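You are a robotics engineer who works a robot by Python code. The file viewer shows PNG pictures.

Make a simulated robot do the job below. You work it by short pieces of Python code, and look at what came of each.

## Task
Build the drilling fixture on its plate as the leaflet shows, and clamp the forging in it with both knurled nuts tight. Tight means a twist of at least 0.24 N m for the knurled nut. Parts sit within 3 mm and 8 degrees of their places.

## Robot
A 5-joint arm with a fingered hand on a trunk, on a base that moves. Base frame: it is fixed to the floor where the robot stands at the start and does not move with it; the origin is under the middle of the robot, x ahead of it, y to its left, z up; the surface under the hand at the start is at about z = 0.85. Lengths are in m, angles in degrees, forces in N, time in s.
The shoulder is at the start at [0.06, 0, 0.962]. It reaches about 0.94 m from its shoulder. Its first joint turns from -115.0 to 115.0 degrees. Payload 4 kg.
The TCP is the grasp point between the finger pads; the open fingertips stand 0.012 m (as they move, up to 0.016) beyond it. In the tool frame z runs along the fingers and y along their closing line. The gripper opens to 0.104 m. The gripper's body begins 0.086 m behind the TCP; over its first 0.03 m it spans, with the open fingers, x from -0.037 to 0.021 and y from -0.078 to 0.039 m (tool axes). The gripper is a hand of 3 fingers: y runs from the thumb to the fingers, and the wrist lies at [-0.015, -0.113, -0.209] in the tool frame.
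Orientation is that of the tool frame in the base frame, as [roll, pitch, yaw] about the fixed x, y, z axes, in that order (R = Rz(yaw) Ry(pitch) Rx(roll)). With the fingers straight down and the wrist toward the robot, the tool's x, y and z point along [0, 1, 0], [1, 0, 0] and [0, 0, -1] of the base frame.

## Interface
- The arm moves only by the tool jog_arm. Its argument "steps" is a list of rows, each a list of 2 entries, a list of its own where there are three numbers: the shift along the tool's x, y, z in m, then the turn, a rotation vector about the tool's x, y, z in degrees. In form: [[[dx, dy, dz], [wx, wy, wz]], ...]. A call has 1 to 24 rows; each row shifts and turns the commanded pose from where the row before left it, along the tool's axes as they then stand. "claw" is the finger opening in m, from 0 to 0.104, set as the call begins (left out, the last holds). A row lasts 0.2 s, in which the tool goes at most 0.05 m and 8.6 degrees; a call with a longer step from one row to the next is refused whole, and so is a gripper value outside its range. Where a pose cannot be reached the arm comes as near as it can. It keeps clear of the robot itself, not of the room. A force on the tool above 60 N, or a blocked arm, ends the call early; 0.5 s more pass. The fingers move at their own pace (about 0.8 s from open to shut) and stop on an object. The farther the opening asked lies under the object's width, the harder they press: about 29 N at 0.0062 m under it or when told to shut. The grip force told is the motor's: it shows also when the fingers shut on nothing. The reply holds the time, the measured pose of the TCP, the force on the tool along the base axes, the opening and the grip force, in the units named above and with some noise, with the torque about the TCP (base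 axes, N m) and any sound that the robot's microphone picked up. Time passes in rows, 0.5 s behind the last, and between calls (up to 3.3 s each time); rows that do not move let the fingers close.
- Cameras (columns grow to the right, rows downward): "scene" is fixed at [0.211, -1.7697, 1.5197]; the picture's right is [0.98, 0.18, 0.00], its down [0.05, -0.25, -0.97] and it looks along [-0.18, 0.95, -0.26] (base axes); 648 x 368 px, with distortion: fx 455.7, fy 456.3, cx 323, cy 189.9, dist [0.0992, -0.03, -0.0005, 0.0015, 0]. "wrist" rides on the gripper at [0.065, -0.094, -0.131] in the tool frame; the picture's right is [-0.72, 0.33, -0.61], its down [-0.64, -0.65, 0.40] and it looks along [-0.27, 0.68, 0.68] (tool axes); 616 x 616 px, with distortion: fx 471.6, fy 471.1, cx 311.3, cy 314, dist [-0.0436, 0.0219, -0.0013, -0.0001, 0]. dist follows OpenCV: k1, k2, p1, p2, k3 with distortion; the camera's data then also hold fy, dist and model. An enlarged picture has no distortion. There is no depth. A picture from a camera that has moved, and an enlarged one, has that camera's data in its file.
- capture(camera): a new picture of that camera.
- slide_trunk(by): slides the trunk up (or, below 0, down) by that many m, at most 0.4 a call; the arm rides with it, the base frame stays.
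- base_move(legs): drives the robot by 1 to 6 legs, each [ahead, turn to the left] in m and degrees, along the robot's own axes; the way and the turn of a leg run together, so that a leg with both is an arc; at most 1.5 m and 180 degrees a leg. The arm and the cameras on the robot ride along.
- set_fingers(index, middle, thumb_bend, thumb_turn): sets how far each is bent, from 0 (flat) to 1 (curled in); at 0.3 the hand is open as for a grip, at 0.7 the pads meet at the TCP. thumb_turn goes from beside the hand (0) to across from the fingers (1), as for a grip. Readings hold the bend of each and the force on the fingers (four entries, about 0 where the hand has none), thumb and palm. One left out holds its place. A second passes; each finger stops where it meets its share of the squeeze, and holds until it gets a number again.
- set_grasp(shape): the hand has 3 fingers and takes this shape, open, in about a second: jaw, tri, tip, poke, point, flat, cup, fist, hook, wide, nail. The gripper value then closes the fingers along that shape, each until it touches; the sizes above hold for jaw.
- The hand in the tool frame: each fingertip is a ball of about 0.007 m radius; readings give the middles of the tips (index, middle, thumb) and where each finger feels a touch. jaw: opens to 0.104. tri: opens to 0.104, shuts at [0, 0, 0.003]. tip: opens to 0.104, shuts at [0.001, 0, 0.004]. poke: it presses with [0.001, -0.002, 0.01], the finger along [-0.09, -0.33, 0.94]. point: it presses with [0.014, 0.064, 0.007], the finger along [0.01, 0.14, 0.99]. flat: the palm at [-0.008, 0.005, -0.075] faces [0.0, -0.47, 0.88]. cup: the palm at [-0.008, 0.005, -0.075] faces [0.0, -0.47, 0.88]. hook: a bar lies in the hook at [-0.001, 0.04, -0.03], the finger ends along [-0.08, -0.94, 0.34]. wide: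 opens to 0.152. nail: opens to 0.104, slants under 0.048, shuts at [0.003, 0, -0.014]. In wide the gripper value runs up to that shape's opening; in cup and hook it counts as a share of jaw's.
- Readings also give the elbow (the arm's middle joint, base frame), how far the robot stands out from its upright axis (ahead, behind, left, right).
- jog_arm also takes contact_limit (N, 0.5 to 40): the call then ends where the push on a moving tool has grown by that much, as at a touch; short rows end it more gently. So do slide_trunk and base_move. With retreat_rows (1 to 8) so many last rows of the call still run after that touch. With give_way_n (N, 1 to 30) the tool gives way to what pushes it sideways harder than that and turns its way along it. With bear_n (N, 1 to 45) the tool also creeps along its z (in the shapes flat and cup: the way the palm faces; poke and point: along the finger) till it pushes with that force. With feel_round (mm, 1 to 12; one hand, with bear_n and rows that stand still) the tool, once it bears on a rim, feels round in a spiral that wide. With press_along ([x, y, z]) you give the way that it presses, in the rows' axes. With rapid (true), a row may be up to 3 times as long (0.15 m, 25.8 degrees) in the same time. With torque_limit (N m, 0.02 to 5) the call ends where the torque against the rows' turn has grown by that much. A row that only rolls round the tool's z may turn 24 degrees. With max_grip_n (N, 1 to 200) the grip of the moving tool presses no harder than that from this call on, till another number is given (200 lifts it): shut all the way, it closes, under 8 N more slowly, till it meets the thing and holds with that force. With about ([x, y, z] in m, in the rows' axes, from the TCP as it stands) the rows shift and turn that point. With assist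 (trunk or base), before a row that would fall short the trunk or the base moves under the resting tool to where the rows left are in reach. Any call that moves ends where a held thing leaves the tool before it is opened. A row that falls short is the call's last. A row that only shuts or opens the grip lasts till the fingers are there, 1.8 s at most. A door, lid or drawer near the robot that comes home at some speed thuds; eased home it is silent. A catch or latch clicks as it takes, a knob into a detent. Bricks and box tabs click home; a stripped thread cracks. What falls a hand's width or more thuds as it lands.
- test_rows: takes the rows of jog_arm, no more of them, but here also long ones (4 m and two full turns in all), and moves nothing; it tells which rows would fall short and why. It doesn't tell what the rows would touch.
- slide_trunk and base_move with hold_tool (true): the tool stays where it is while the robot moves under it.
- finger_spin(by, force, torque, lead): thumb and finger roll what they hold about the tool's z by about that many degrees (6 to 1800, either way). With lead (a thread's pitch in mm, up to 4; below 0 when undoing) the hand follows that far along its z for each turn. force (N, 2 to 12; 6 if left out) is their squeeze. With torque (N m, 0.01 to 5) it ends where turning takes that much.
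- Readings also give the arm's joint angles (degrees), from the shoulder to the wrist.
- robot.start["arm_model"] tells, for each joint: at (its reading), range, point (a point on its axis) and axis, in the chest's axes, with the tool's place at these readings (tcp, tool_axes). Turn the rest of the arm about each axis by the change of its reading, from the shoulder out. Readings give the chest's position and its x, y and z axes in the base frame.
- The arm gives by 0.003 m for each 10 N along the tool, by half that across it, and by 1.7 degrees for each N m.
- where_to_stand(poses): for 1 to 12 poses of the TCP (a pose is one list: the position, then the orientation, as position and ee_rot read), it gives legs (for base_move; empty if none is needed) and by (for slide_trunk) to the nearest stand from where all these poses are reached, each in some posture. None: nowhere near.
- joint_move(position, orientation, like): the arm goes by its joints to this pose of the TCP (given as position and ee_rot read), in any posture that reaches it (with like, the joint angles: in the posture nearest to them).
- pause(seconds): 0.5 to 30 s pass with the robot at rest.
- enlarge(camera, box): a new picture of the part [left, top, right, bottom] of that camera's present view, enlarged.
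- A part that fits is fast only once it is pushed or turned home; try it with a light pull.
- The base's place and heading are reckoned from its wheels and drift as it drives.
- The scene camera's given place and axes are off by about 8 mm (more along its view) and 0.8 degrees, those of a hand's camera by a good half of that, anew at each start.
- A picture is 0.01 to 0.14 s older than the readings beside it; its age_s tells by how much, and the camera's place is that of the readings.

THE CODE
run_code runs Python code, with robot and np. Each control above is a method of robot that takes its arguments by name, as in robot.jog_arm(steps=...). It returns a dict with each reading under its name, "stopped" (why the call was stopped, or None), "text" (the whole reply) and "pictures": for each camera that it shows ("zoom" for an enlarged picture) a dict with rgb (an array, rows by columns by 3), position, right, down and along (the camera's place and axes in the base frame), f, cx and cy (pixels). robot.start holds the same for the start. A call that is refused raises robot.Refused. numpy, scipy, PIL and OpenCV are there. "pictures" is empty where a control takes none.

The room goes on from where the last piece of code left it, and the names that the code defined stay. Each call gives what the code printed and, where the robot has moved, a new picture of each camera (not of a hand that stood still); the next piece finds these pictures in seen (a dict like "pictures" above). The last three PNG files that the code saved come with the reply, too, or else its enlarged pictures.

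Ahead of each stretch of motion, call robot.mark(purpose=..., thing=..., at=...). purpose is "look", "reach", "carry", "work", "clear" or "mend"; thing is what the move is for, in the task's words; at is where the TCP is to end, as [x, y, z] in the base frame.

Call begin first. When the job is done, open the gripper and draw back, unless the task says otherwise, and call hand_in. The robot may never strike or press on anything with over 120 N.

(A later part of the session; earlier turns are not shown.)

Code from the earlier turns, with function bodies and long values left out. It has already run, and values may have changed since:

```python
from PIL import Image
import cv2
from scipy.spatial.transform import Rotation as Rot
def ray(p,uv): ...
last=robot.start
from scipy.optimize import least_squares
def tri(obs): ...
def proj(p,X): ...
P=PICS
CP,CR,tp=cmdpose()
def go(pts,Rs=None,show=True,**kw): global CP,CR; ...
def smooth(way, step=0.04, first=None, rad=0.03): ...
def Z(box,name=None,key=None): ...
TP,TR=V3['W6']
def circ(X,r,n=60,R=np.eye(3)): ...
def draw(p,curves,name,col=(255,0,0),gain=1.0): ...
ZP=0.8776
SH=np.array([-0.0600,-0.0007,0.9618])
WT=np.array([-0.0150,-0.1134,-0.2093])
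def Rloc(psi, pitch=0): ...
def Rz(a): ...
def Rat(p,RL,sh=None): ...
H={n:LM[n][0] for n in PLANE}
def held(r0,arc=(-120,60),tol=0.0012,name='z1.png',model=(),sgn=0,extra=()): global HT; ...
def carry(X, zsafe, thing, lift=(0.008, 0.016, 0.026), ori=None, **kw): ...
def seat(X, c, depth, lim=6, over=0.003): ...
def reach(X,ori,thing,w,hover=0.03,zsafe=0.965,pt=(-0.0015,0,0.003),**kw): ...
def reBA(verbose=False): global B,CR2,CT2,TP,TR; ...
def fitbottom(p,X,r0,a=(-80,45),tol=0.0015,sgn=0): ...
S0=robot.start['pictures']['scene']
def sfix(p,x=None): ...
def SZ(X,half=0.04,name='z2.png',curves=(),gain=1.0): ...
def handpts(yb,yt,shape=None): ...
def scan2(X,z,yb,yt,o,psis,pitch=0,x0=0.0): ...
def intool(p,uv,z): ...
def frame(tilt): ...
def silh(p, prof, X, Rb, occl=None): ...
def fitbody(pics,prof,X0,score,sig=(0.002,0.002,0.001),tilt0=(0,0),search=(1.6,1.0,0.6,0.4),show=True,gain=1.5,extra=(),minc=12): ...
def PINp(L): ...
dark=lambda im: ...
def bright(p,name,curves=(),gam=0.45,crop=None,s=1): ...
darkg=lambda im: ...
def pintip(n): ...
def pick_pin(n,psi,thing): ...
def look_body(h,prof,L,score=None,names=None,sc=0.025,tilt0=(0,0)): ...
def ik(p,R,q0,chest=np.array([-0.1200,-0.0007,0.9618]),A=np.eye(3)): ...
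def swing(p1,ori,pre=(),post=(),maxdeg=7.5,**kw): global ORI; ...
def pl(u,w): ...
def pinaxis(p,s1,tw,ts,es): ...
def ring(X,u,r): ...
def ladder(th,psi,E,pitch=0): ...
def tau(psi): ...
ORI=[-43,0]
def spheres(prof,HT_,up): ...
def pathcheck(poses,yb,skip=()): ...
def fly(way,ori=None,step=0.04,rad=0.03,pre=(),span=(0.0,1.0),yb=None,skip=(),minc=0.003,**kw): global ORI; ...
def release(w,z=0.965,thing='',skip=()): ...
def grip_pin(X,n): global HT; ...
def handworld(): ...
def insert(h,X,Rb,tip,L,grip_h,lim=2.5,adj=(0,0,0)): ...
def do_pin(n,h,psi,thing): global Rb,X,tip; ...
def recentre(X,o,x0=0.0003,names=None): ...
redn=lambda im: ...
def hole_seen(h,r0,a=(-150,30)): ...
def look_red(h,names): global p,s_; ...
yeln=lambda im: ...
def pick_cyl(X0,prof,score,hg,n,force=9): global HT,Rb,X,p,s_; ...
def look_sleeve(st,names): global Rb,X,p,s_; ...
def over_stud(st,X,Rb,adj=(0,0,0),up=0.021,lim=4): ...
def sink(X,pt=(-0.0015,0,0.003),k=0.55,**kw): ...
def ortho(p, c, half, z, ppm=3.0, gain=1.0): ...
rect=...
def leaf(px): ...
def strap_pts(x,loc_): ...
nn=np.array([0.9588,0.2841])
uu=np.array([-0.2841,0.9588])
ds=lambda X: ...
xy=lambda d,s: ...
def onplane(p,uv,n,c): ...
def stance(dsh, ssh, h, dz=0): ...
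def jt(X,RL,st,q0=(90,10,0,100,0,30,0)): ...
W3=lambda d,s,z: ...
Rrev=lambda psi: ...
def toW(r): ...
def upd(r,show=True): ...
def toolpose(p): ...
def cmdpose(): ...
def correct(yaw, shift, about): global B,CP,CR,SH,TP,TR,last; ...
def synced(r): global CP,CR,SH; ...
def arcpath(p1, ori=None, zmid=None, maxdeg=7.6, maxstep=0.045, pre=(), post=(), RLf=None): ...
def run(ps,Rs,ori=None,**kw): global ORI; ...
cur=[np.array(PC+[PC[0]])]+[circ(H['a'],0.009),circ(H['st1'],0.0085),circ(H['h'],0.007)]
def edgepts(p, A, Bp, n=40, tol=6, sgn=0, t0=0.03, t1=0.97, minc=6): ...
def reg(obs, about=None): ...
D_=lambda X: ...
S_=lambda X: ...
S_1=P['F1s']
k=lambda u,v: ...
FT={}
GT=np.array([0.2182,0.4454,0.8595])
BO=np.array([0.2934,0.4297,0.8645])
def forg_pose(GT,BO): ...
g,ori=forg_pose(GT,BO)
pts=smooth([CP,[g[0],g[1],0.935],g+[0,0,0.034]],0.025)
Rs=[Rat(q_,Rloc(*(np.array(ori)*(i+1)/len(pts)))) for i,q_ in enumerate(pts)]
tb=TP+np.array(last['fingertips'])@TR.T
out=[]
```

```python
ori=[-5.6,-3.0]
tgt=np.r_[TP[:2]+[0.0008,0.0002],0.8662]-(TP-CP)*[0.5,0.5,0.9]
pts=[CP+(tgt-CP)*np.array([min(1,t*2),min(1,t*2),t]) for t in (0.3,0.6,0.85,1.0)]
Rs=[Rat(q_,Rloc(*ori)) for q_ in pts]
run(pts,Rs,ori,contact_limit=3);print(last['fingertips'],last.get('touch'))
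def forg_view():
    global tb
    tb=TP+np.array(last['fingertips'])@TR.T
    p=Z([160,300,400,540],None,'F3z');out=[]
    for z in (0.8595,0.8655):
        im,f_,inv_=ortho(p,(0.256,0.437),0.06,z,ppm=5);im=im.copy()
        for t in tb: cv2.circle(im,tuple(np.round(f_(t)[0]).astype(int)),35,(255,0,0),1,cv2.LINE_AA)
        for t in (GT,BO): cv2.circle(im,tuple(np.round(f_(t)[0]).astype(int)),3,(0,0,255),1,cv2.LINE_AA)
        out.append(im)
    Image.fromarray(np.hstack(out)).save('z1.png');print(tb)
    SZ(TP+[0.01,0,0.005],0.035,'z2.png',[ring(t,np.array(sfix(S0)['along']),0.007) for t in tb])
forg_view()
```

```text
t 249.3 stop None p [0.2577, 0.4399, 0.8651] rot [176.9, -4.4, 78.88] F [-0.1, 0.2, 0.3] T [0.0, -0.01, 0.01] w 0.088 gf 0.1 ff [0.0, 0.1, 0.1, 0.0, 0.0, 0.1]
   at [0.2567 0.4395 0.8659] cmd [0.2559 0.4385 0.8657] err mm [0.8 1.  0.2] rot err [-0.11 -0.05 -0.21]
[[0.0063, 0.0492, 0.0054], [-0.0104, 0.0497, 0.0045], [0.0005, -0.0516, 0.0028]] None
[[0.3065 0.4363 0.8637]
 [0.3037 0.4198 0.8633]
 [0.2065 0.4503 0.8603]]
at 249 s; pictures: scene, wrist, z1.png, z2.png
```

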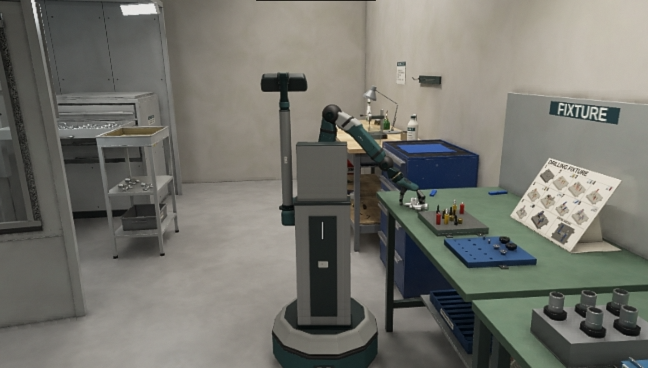

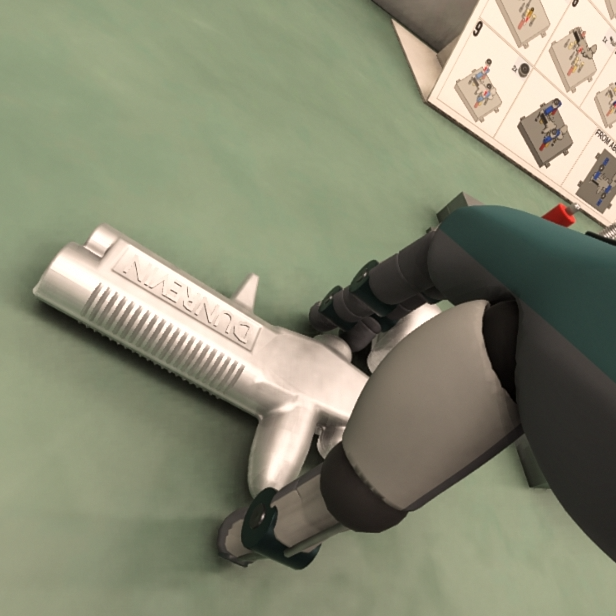

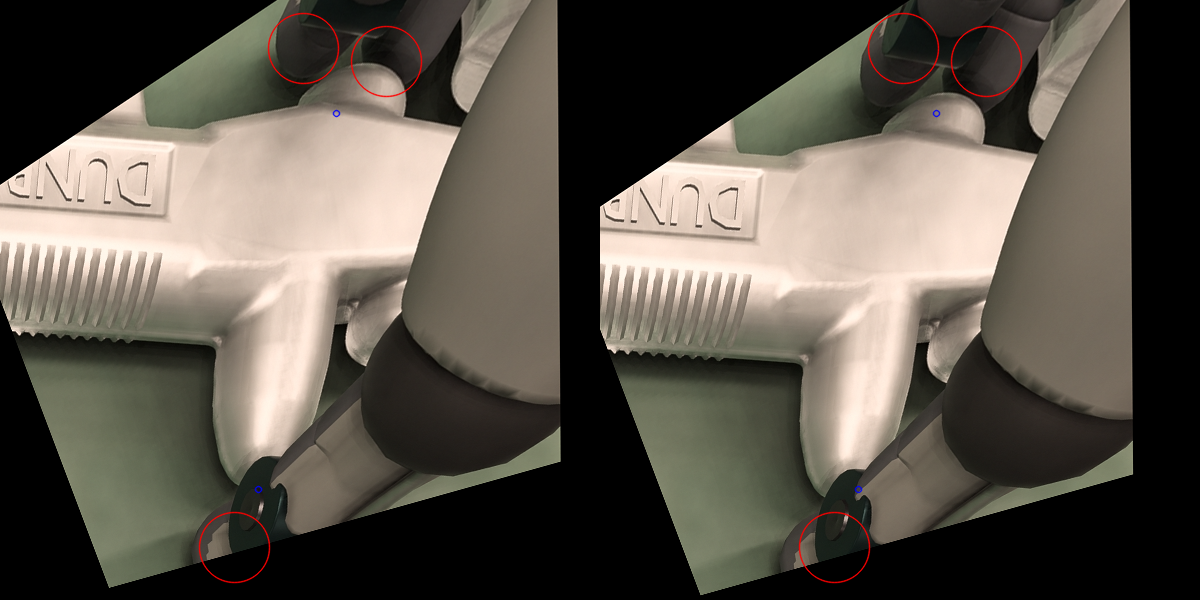

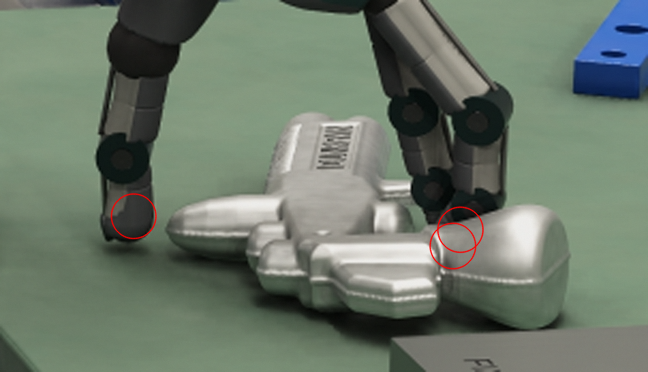

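```python
pts=[CP+[-0.0003,-0.0009,-0.0012],CP+[-0.0003,-0.0011,-0.0028]]
go(pts,[Rat(q_,Rloc(*ORI)) for q_ in pts],contact_limit=2.0);print(last['fingertips'],last.get('touch'))
forg_view()
```

```text
t 250.0 stop None p [0.2567, 0.4375, 0.864] rot [176.9, -4.3, 78.78] F [1.3, 0.9, -0.2] T [-0.03, -0.01, 0.0] w 0.088 gf 0.0 ff [0.0, 0.0, 0.0, 0.1, 0.1, 0.1]
   at [0.2562 0.4373 0.864 ] cmd [0.2556 0.4374 0.8629] err mm [ 0.6 -0.1  1.1] rot err [-0.12 -0.14 -0.23]
[[0.0063, 0.0492, 0.0054], [-0.0104, 0.0497, 0.0045], [0.0005, -0.0516, 0.0028]] None
[[0.306  0.434  0.8618]
 [0.3032 0.4175 0.8614]
 [0.206  0.4482 0.8584]]
at 250 s; pictures: scene, wrist, z1.png, z2.png
```

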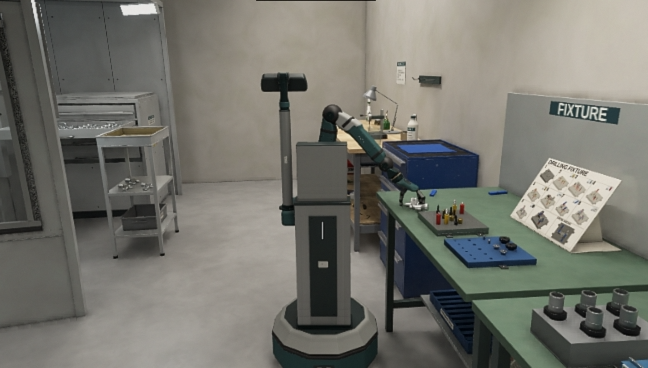

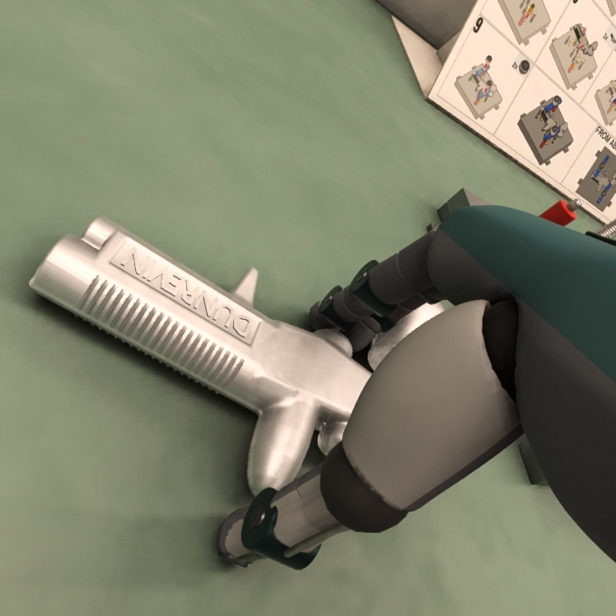

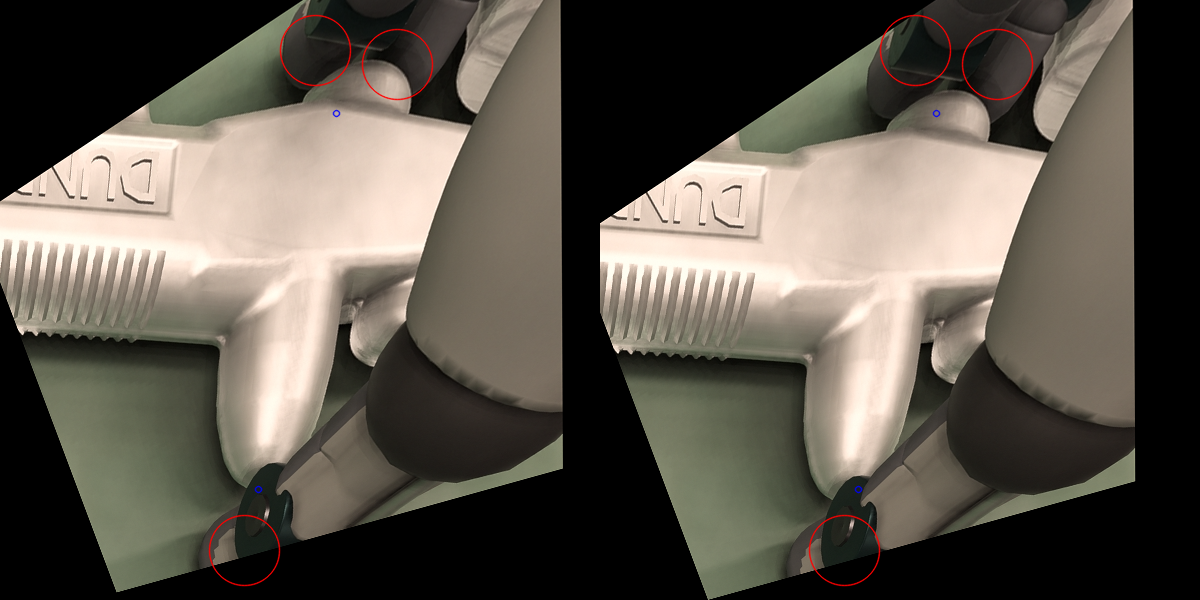

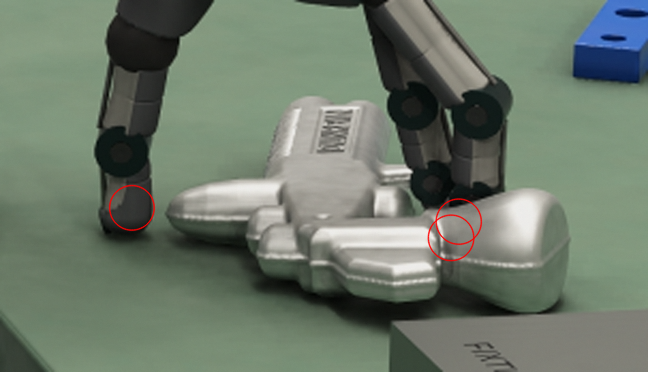

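```python
q_=CP-[0,0,0.0007];Rq=Rat(q_,Rloc(*ORI))
r=go([q_]*4,[Rq]*4,claw=0.0,max_grip_n=25);print(r['fingertips'],r.get('touch'))
forg_view()
```

```text
t 251.7 stop None p [0.2549, 0.4365, 0.8634] rot [177.3, -4.3, 78.68] F [-3.1, 1.4, 3.1] T [-0.02, 0.36, 0.01] w 0.0638 gf 25.0 ff [12.3, 13.0, 0.0, 0.0, 27.4, 0.0]
   at [0.255  0.4367 0.8635] cmd [0.2556 0.4374 0.8622] err mm [-0.6 -0.7  1.3] rot err [ 0.38 -0.23 -0.2 ]
[[0.0066, 0.0441, 0.0057], [-0.012, 0.0383, 0.0044], [0.0008, -0.038, 0.0027]] [[0.0068, 0.042, 0.006], [-0.0097, 0.0356, 0.0035], [0.0, -0.0342, 0.0056]]
[[0.2998 0.4347 0.8604]
 [0.2904 0.4176 0.86  ]
 [0.2181 0.4452 0.8591]]
at 252 s; pictures: scene, wrist, z1.png, z2.png
```

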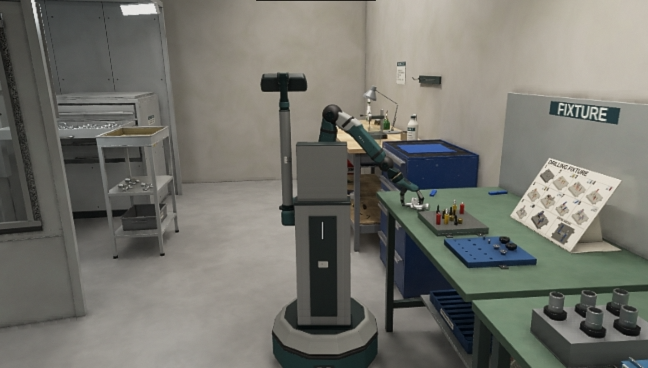

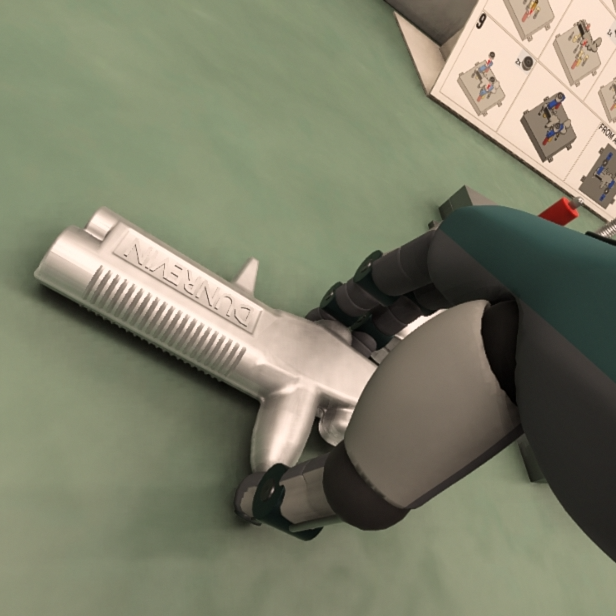

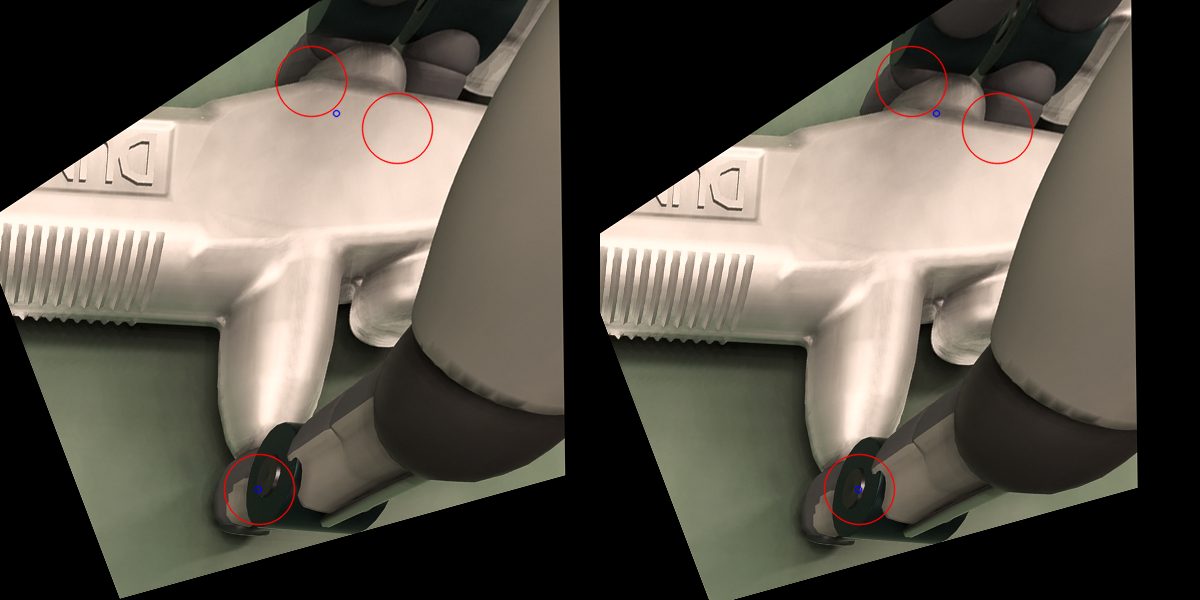

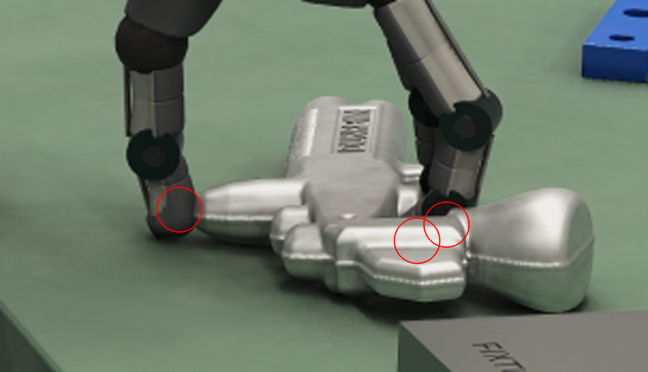

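```python
robot.mark(purpose='carry',thing='forging',at=[0.422,0.184,0.913])
pts=[CP+[0,0,z] for z in (0.003,0.006,0.010,0.010,0.010)]
r=go(pts,[Rat(q_,Rloc(*ORI)) for q_ in pts]);print(r['fingertips'],r.get('touch'))
print([l for l in r['text'].split('\n') if 'force' in l or 'torque' in l or 'sound' in l])
forg_view()
```

```text
t 253.6 stop None p [0.255, 0.4384, 0.8718] rot [176.9, -4.4, 78.78] F [-0.2, 0.3, -3.7] T [0.05, 0.11, -0.03] w 0.0622 gf 24.9 ff [12.7, 12.7, 0.0, 0.0, 23.0, 0.1]
   at [0.2558 0.4378 0.8724] cmd [0.2556 0.4374 0.8722] err mm [0.2 0.5 0.2] rot err [ 0.01 -0.15 -0.24]
[[0.0062, 0.0451, 0.0053], [-0.012, 0.0383, 0.0044], [0.0019, -0.037, 0.0034]] [[0.0051, 0.0413, 0.0054], [-0.0104, 0.0346, 0.0025], [0.0018, -0.0329, 0.0022]]
['ft_force: [-0.2, 0.3, -3.7]', 'mean force: [-0.09, -0.21, -4.05]', 'torque: [0.05, 0.11, -0.03]', 'finger_force: 24.9', 'finger forces: [12.7, 12.7, 0.0, 0.0, 23.0, 0.1]']
[[0.3015 0.4353 0.8699]
 [0.2913 0.4188 0.8691]
 [0.2202 0.4472 0.8672]]
at 254 s; pictures: scene, wrist, z1.png, z2.png
```

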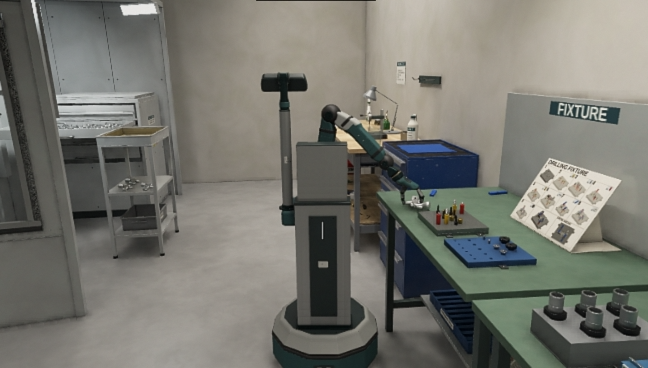

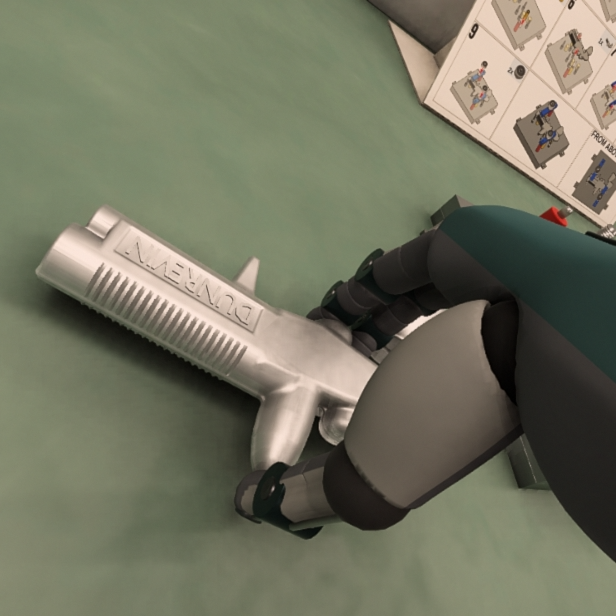

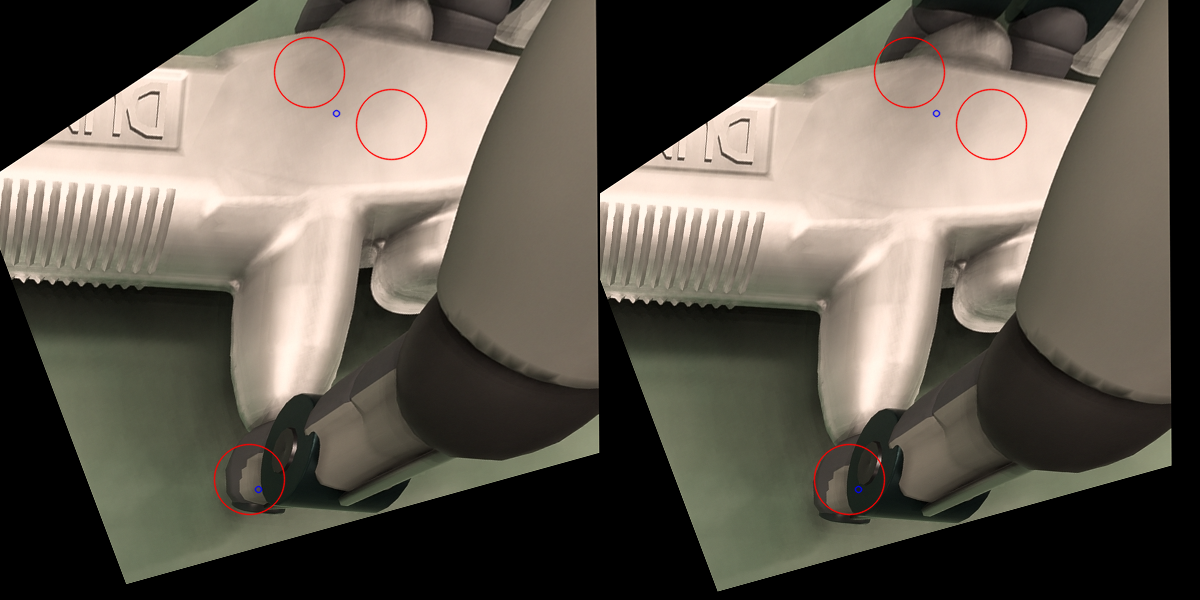

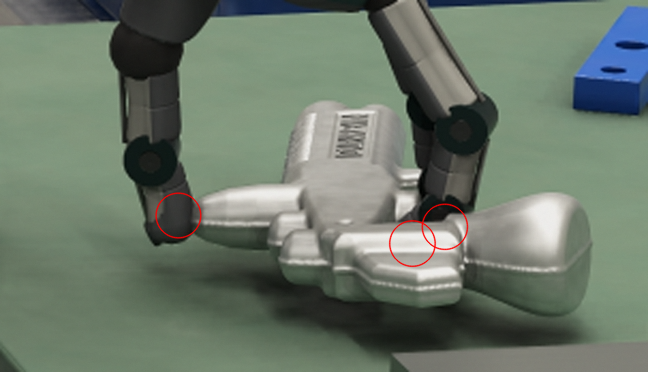

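```python
p=Z([20,170,300,450],None,'F4x');bright(p,'z1.png',gam=1.4)
s_=SZ(TP+[0.012,0,0.0],0.028,'z2.png');P['F4s']=s_
Image.fromarray(cv2.resize(s_['rgb'],None,fx=1.6,fy=1.6,interpolation=cv2.INTER_CUBIC)).save('z2.png')
Image.fromarray(cv2.resize(rect[110:560,130:730],None,fx=2,fy=2,interpolation=cv2.INTER_CUBIC)).save('z3.png')
F4=(TP.copy(),TR.copy())
```

```text
at 254 s; pictures: z1.png, z2.png, z3.png
```

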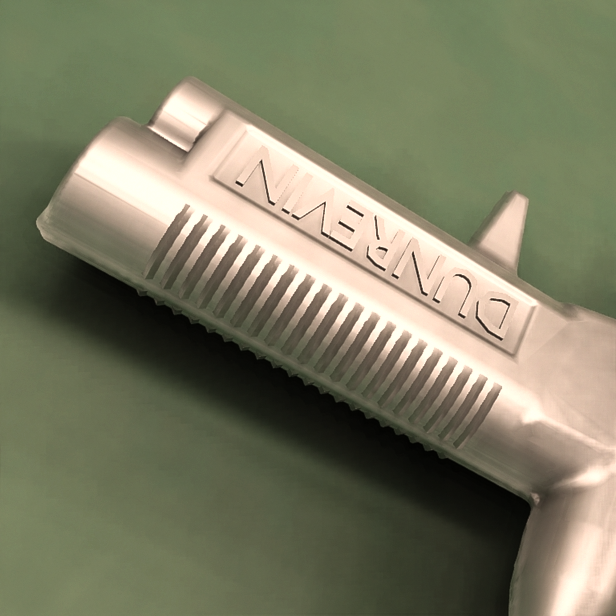

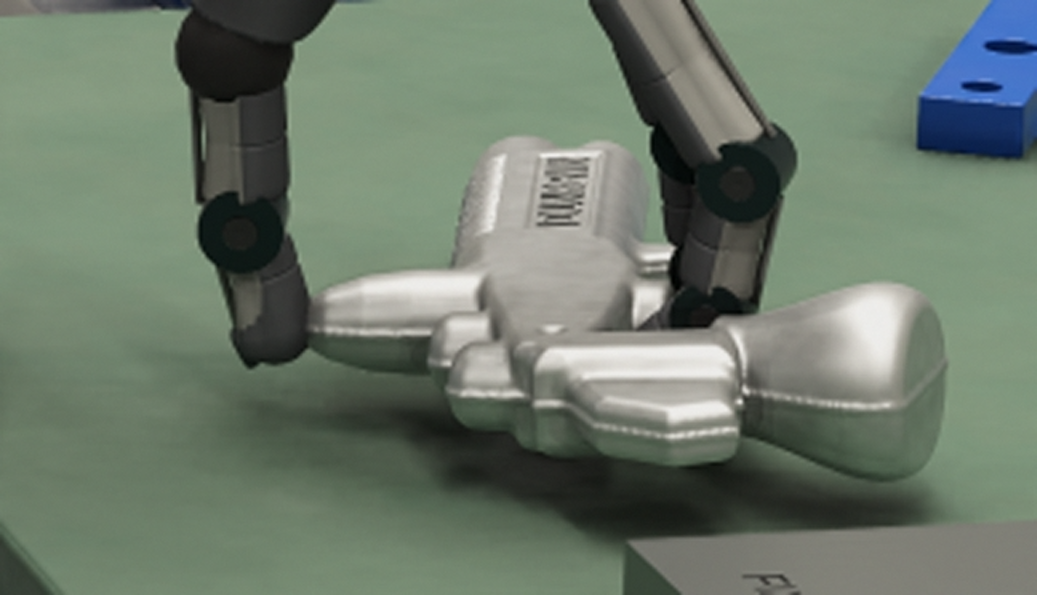

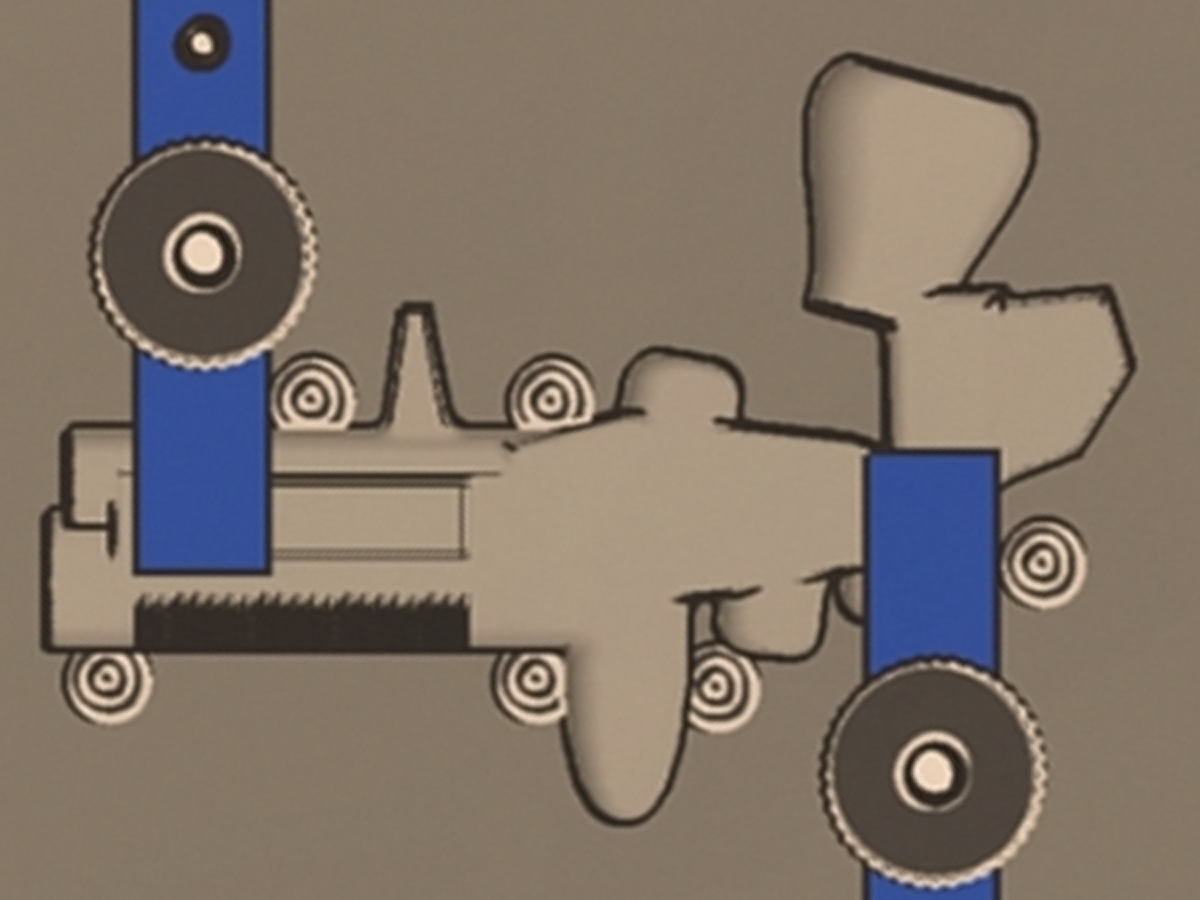

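```python
ZM=ZP+0.0315
def fp(u,v,z=0): return np.r_[leaf((130+u/2-0.25,110+v/2-0.25))[:2],ZM+z/1000]
OUT2=[(46,650),(46,513),(66,507),(66,428),(380,425),(400,305),(432,305),(458,425),(540,427),(618,413),(622,385),(635,357),(655,348),(725,358),(741,385),(742,422),(883,445),(885,325),(807,302),(810,200),(806,110),(822,70),(850,56),(1022,103),(1035,135),(1025,190),(965,285),(1000,287),(1110,290),(1133,365),(1082,455),(1000,488),(990,560),(950,575),(935,625),(862,622),(838,600),(828,590),(822,640),(800,659),(740,652),(716,620),(714,598),(692,600),(690,690),(680,760),(660,808),(625,825),(590,808),(570,760),(562,710),(567,650),(46,650)]
FO=np.array([fp(*q) for q in OUT2]);FC=fp(640,490)
def fpose(x): return Rz(np.radians(x[5]))@Rot.from_rotvec(np.radians(x[3]*np.r_[nn,0]+x[4]*np.r_[uu,0])).as_matrix()
def fX(x,pts): return x[:3]+(np.atleast_2d(pts)-FC)@fpose(x).T
def fobs_w(ll,fh): return [(fp(462,485,11.5),(535,309)),(fp(462,553,11.5),(517,354)),(fp(ll,485,11.5),(248,123)),(fp(ll,553,11.5),(213,178)),(fp(48,648,0),(37,224)),(fp(403,307,fh),(510,192)),(fp(429,307,fh),(528,199)),(fp(567,650,0),(533,497))]
obs_s=[(fp(1133,365),k(668,433)),(fp(1110,290),k(738,428)),(fp(1082,455),k(597,427)),(fp(850,56),k(945,362)),(fp(625,825),k(309,330)),(fp(1000,287),k(745,392))]
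def f(x):
    ow=fobs_w(x[6],x[7])
    a=(proj(P['F4x'],fX(x,[o[0] for o in ow]))-[o[1] for o in ow])/5.5
    b=(proj(P['F4s'],fX(x,[o[0] for o in obs_s])+[x[8]/1000,0,x[9]/1000])-[o[1] for o in obs_s])/4.5
    return np.r_[a.ravel(),b.ravel(),(x[7]-3)/2,x[8]/3,x[9]/2]
s=least_squares(f,[0.28,0.44,0.872,0,-4,-21,135,3,0,0],x_scale=[1e-3]*3+[1]*3+[5,1,1,1],loss='soft_l1',f_scale=0.5);xf=s.x
print(xf,np.round(f(xf),1))
lab=lambda ll:np.array([fp(462,485,11.5),fp(462,553,11.5),fp(ll,553,11.5),fp(ll,485,11.5),fp(462,485,11.5)])
draw(P['F4x'],[fX(xf,FO),fX(xf,lab(xf[6]))],'z1.png',col=(0,0,255))
draw(P['F4s'],[fX(xf,FO)+[xf[8]/1000,0,xf[9]/1000],fX(xf,lab(xf[6]))+[xf[8]/1000,0,xf[9]/1000]],'z2.png')
draw(B,[fX(xf,FO)],'z3.png',col=(0,0,255))
```

```text
[  0.2773   0.4396   0.8711  -0.4083  -5.7602 -20.8919 144.2702   1.8464   0.3946  -0.0056] [-0.9 -1.  -1.5 -0.4  0.   1.1 -0.1 -0.6  0.1  0.1  0.3 -0.4  0.4  0.6  0.5  0.8  0.4  0.4 -0.1 -0.  -0.4 -0.1  0.8 -0.9 -0.4 -0.2 -0.1  1.1 -0.6  0.1 -0. ]
at 254 s; pictures: z1.png, z2.png, z3.png
```

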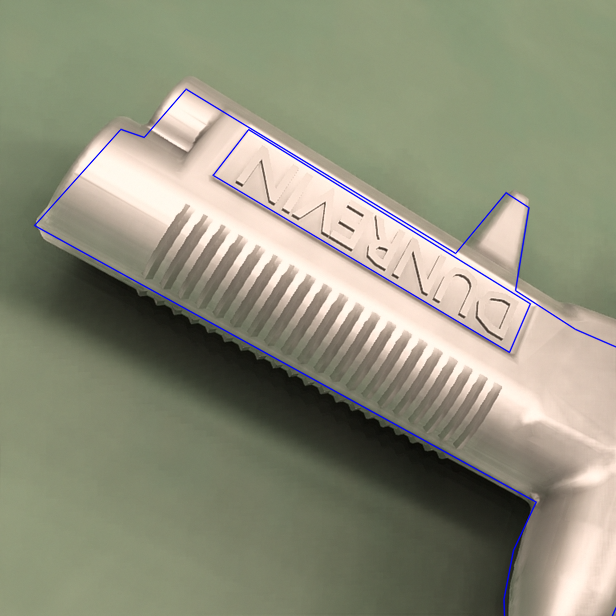

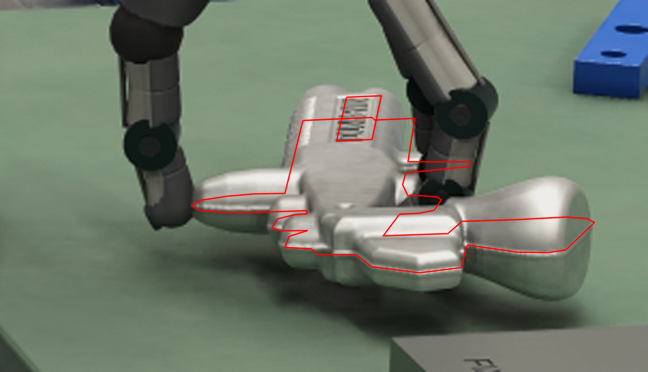

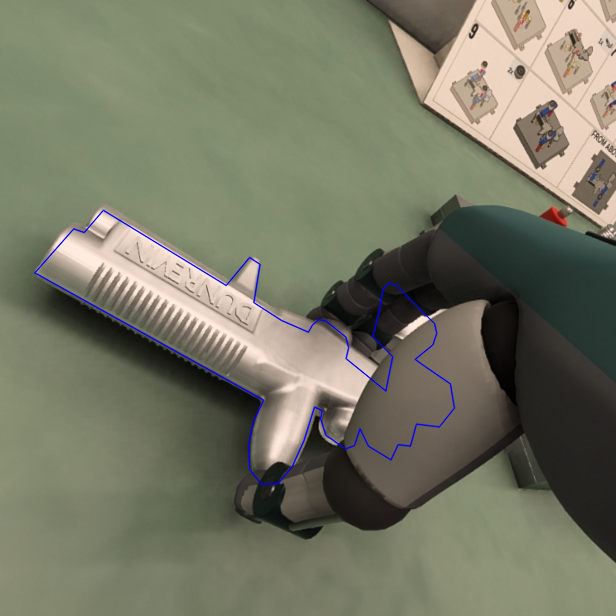

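```python
RF=TR.T@fpose(xf);tF=TR.T@(xf[:3]-TP)
def solve_ori(Rt):
    s=least_squares(lambda x:Rot.from_matrix(Rt.T@Rz(np.radians(x[0]))@Rloc(x[1],x[2])).as_rotvec(),[np.degrees(np.arctan2(Rt[1,1],Rt[0,1])),0,0]);return s.x
def heading():
    A=np.array(last['chest axes']).T;return np.arctan2(A[1,0],A[0,0])
def drive_for(p,az,RL):
    # straight drive that brings the arm's plane (azimuth az) through p
    off=-(RL@WT)[1];h=heading();e=np.array([np.cos(az),np.sin(az)]);n_=np.array([-e[1],e[0]]);hv=np.array([np.cos(h),np.sin(h)])
    t=((p[:2]-SH[:2])@n_-off)/(hv@n_);return t,SH+np.r_[hv*t,0]
Rt=RF.T;pt=FC-Rt@tF;az,ps_,pi_=solve_ori(Rt);print(pt,az,ps_,pi_,np.degrees(heading()))
t,sh=drive_for(pt,np.radians(az),Rloc(ps_,pi_));print(t,ds(sh),np.linalg.norm((pt-sh)[:2]))
p1=pt-(sh-SH);p1[2]=0.985
ps,Rs=arcpath(p1,[ps_,pi_],pre=[CP+[0,0,0.015],CP+[0,0,0.04]],zmid=0.965,maxdeg=4,maxstep=0.03)
print(len(ps),np.round(ps,3))
run(ps,Rs,[ps_,pi_]);print(last['fingertips'],last.get('touch'))
F5=(TP.copy(),TR.copy());P['F5x']=Z([20,170,300,450],None)
print(np.abs(P['F5x']['rgb'].astype(float)-P['F4x']['rgb']).mean())
draw(P['F5x'],[TP+(tF+(q-FC)@RF.T)@TR.T for q in (FO,lab(xf[6]))],'z1.png',col=(0,0,255))
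```

```text
[0.4045 0.1752 0.9124] 15.180758198425389 -5.743424091149943 2.758667069934922 98.59054350375158
-0.45824346871315924 [-0.0553  0.0294] 0.5505391997337591
12 [[0.256 0.437 0.887]
 [0.256 0.437 0.912]
 [0.267 0.453 0.933]
 [0.277 0.47  0.954]
 [0.287 0.487 0.965]
 [0.297 0.506 0.965]
 [0.305 0.524 0.965]
 [0.313 0.544 0.965]
 [0.32  0.564 0.965]
 [0.326 0.585 0.969]
 [0.332 0.606 0.977]
 [0.336 0.628 0.985]]
t 256.5 stop None p [0.3364, 0.6272, 0.9858] rot [-177.0, -4.0, 99.28] F [-0.6, -0.6, -4.7] T [-0.08, 0.09, -0.01] w 0.0617 gf 25.4 ff [13.8, 13.7, 0.0, 0.0, 23.5, 0.0]
   at [0.3364 0.6276 0.9858] cmd [0.3361 0.6283 0.985 ] err mm [ 0.3 -0.7  0.8] rot err [ 0.2  -0.11 -0.11]
[[0.0062, 0.0451, 0.0053], [-0.0116, 0.0376, 0.0047], [0.0012, -0.0375, 0.003]] [[0.0059, 0.0432, 0.0047], [-0.0095, 0.0357, 0.003], [0.0012, -0.032, 0.0031]]
25.948321632371957
at 256 s; pictures: scene, wrist, z1.png
```

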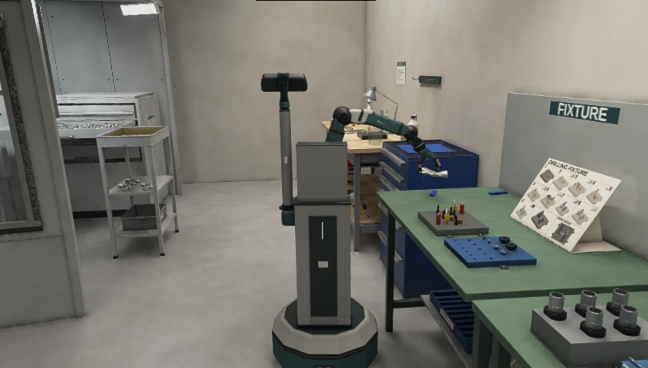

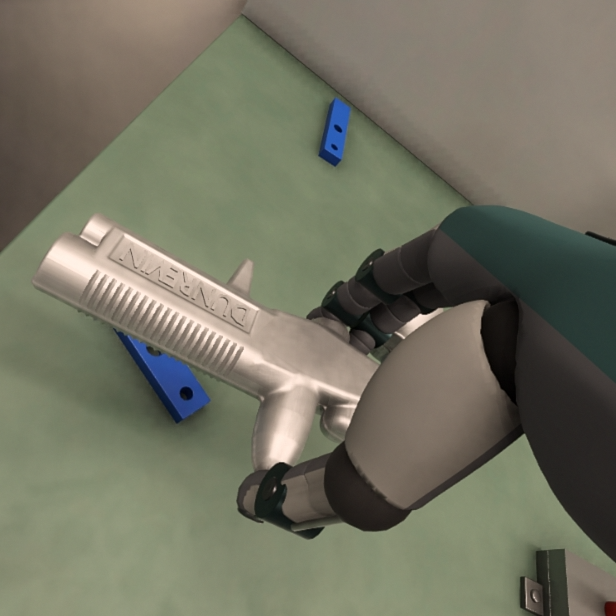

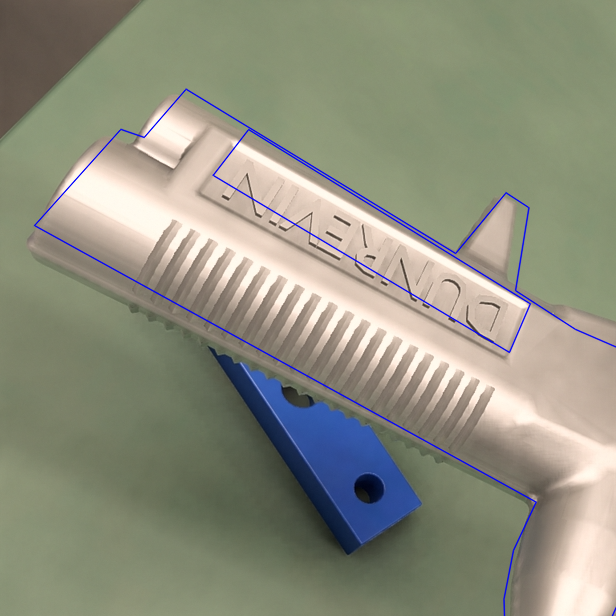

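```python
Z([285,80,385,180],'z3.png','wB');Z([100,320,220,440],None,'wA')
s_=SZ(TP+[0.012,0,0.0],0.028,'z2.png');P['F5s']=s_
Image.fromarray(cv2.resize(s_['rgb'],None,fx=1.6,fy=1.6,interpolation=cv2.INTER_CUBIC)).save('z2.png')
bright(P['F5x'],'z1.png',gam=1.8)
```

```text
at 256 s; pictures: z3.png, z2.png, z1.png
```

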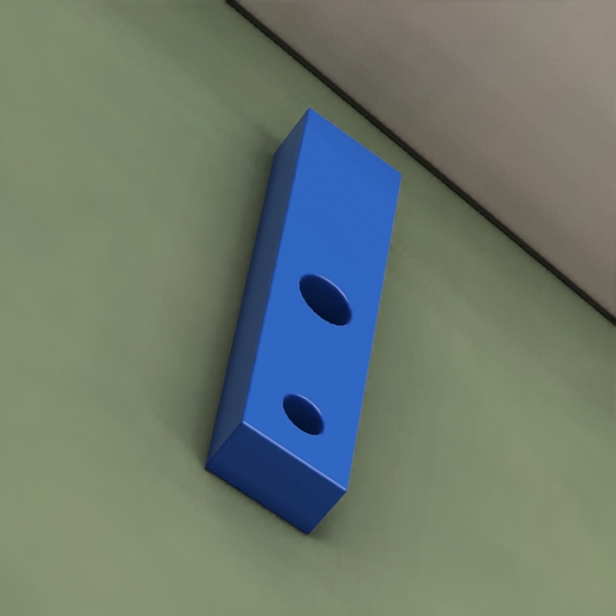

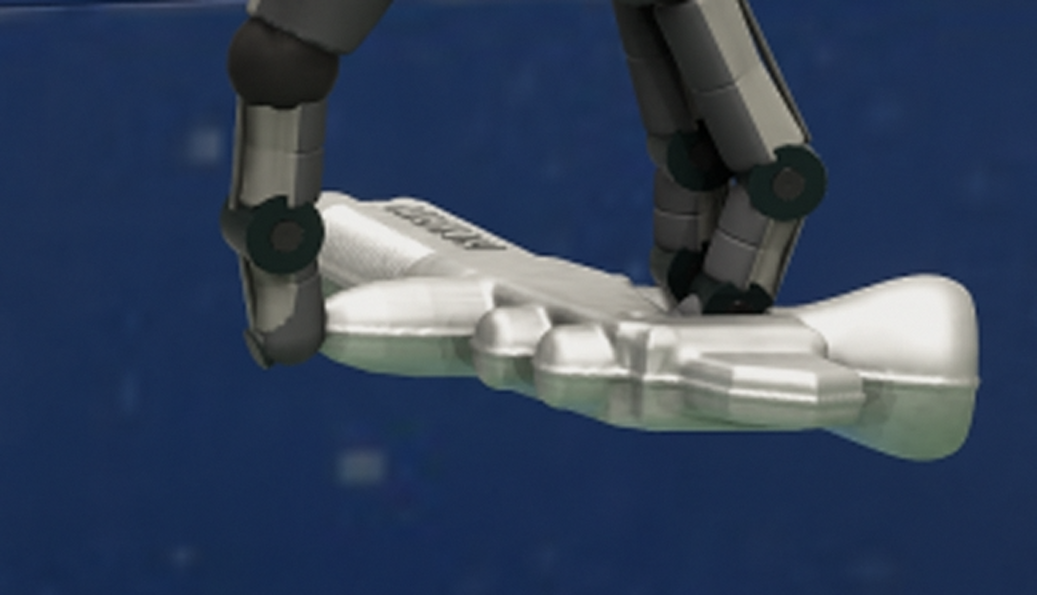

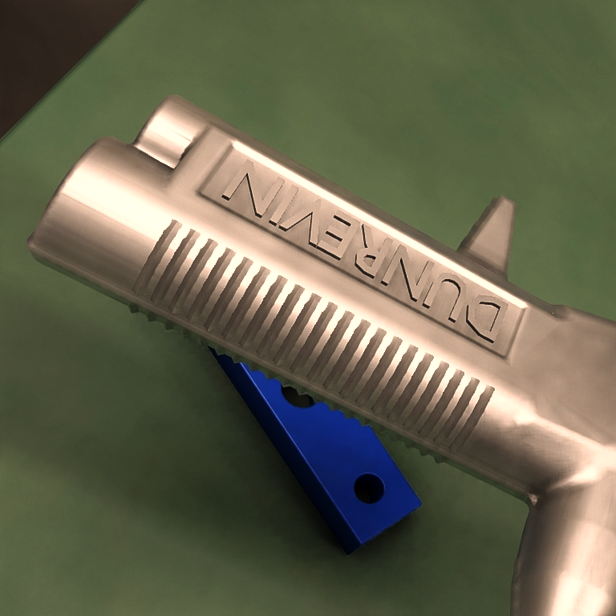

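```python
ow=fobs_w(xf[6],xf[7]);MW=[]
for m,uv in ow:
    W_=fX(xf,m)[0];o,d=ray(P['F4x'],uv);q=o+d*((W_-o)@d);MW.append(FC+(q-xf[:3])@fpose(xf))
MW=np.array(MW)
def ffit(pw,uvw,ps=None,os_=(),x0=None,idx=None,tilt_sig=3):
    M=MW if idx is None else MW[idx]
    def f(x):
        a=(proj(pw,fX(x,M))-uvw)/5.5/0.3
        out=[a.ravel(),(x[3:5]-x0[3:5])/tilt_sig]
        if len(os_): out+=[((proj(ps,fX(x,[o[0] for o in os_])+[x[6]/1000,0,x[7]/1000])-[o[1] for o in os_])/4.5/0.5).ravel()]
        return np.concatenate(out+[x[6:8]/1.5])
    s=least_squares(f,np.r_[x0[:6],0,0],x_scale=[1e-3]*3+[1]*5,loss='soft_l1',f_scale=1.5);print(s.x,np.round(f(s.x),1));return s.x
def fnow():
    R=TR@RF;yaw=np.arctan2(R[1,0]-R[0,1],R[0,0]+R[1,1]);v=np.degrees(Rot.from_matrix(Rz(-yaw)@R).as_rotvec())
    return np.r_[TP+TR@tF,v[:2]@nn,v[:2]@uu,np.degrees(yaw)]
print(fnow())
uv5=np.array([(528,313),(508,358),(234,138),(199,194),(28,240),(501,196),(516,204),(534,499)])
os5=[(fp(1133,365),k(815,398)),(fp(1110,290),k(863,392)),(fp(1082,455),k(733,393)),(fp(625,825),k(324,326)),(fp(1030,115),k(978,381))]
x5=ffit(P['F5x'],uv5,P['F5s'],os5,fnow())
draw(P['F5x'],[fX(x5,FO),fX(x5,lab(xf[6]))],'z1.png',col=(0,0,255))
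draw(P['F5s'],[fX(x5,FO)+[x5[6]/1000,0,x5[7]/1000]],'z2.png')
RF=TR.T@fpose(x5);tF=TR.T@(x5[:3]-TP)
Rt=RF.T;pt=FC-Rt@tF;az,ps_,pi_=solve_ori(Rt);print(pt,az,ps_,pi_)
t,sh=drive_for(pt,np.radians(az),Rloc(ps_,pi_));print(t,ds(sh))
```

```text
[ 0.3556  0.6369  0.9824 -0.0834  0.2036  0.1243]
[ 0.3554  0.6372  0.9818 -1.7556  1.2658  1.1862  0.9238 -0.1348] [-0.6 -0.6  1.3 -0.6  0.2 -0.8  1.1 -1.2 -0.4  2.1 -1.   1.2  0.9  0.2 -1.6  0.4 -0.6  0.4  0.7  0.1  1.4  0.4 -0.2 -0.2 -2.2  0.6 -0.6 -1.1  0.6 -0.1]
[0.4045 0.1751 0.9125] 16.549541491109828 -8.097583677152135 1.94427408020227
-0.4733631927659586 [-0.0574  0.0144]
at 256 s; pictures: z1.png, z2.png
```

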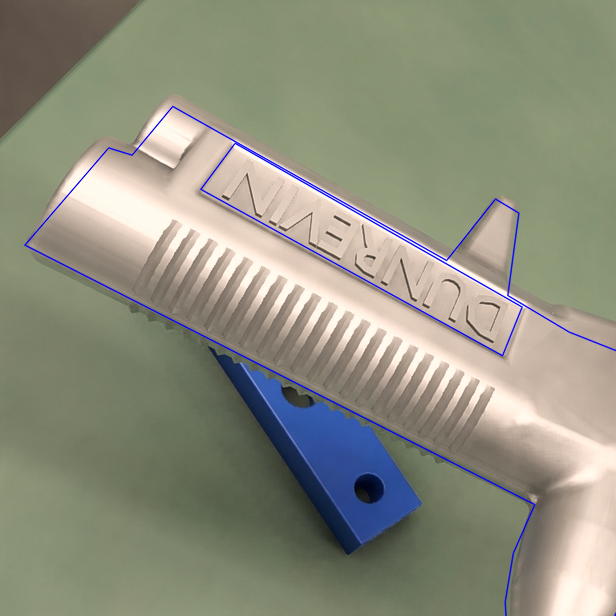

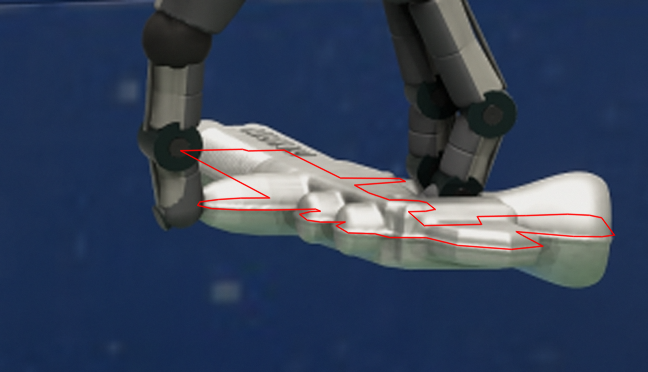

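```python
synced(robot.base_move(legs=[[-0.475,0]]));print(last['fingertips'],last.get('touch'))
P['F6']=B;P['F6x']=Z([20,170,300,450],None)
bright(P['F6x'],'z1.png',gam=1.6)
cur2=[circ(H[h],0.007) for h in 'cdefgh']+[circ(H[h]+[0,0,0.02],0.01) for h in ('L1','L2','L3')]+[circ(H[h],0.009) for h in 'ab']+[cur[0]]
draw(B,cur2,'z3.png',col=(0,0,255))
s_=SZ(TP+[0.012,0,-0.035],0.045,'z2.png',[ring(t,np.array(sfix(S0)['along']),0.007) for t in TP+np.array(last['fingertips'])@TR.T]);P['F6s']=s_
```

```text
t 259.3 stop None p [0.4097, 0.1616, 0.9844] rot [-177.1, -3.9, 99.18] F [-0.3, -0.6, -4.1] T [-0.06, 0.13, 0.01] w 0.062 gf 25.0 ff [13.9, 13.7, 0.0, 0.1, 23.8, 0.1]
   odo [-0.1146, -0.0567, 96.5] chest [-0.1089 -0.0583  0.9614] 98.3 shoulder ds [-0.0549  0.0173] q [83.3, 10.7, 0.0, 100.0, 0.0, 35.0, 7.2]
   cmd-meas [-0.3 -0.7  0.6] [ 0.1  -0.02 -0.1 ]
[[0.0046, 0.0443, 0.0047], [-0.0116, 0.0376, 0.0047], [0.0012, -0.0375, 0.003]] [[0.0054, 0.0429, 0.0052], [-0.0092, 0.0346, 0.0047], [0.0007, -0.0319, 0.0033]]
at 259 s; pictures: scene, wrist, z1.png, z3.png, z2.png
```

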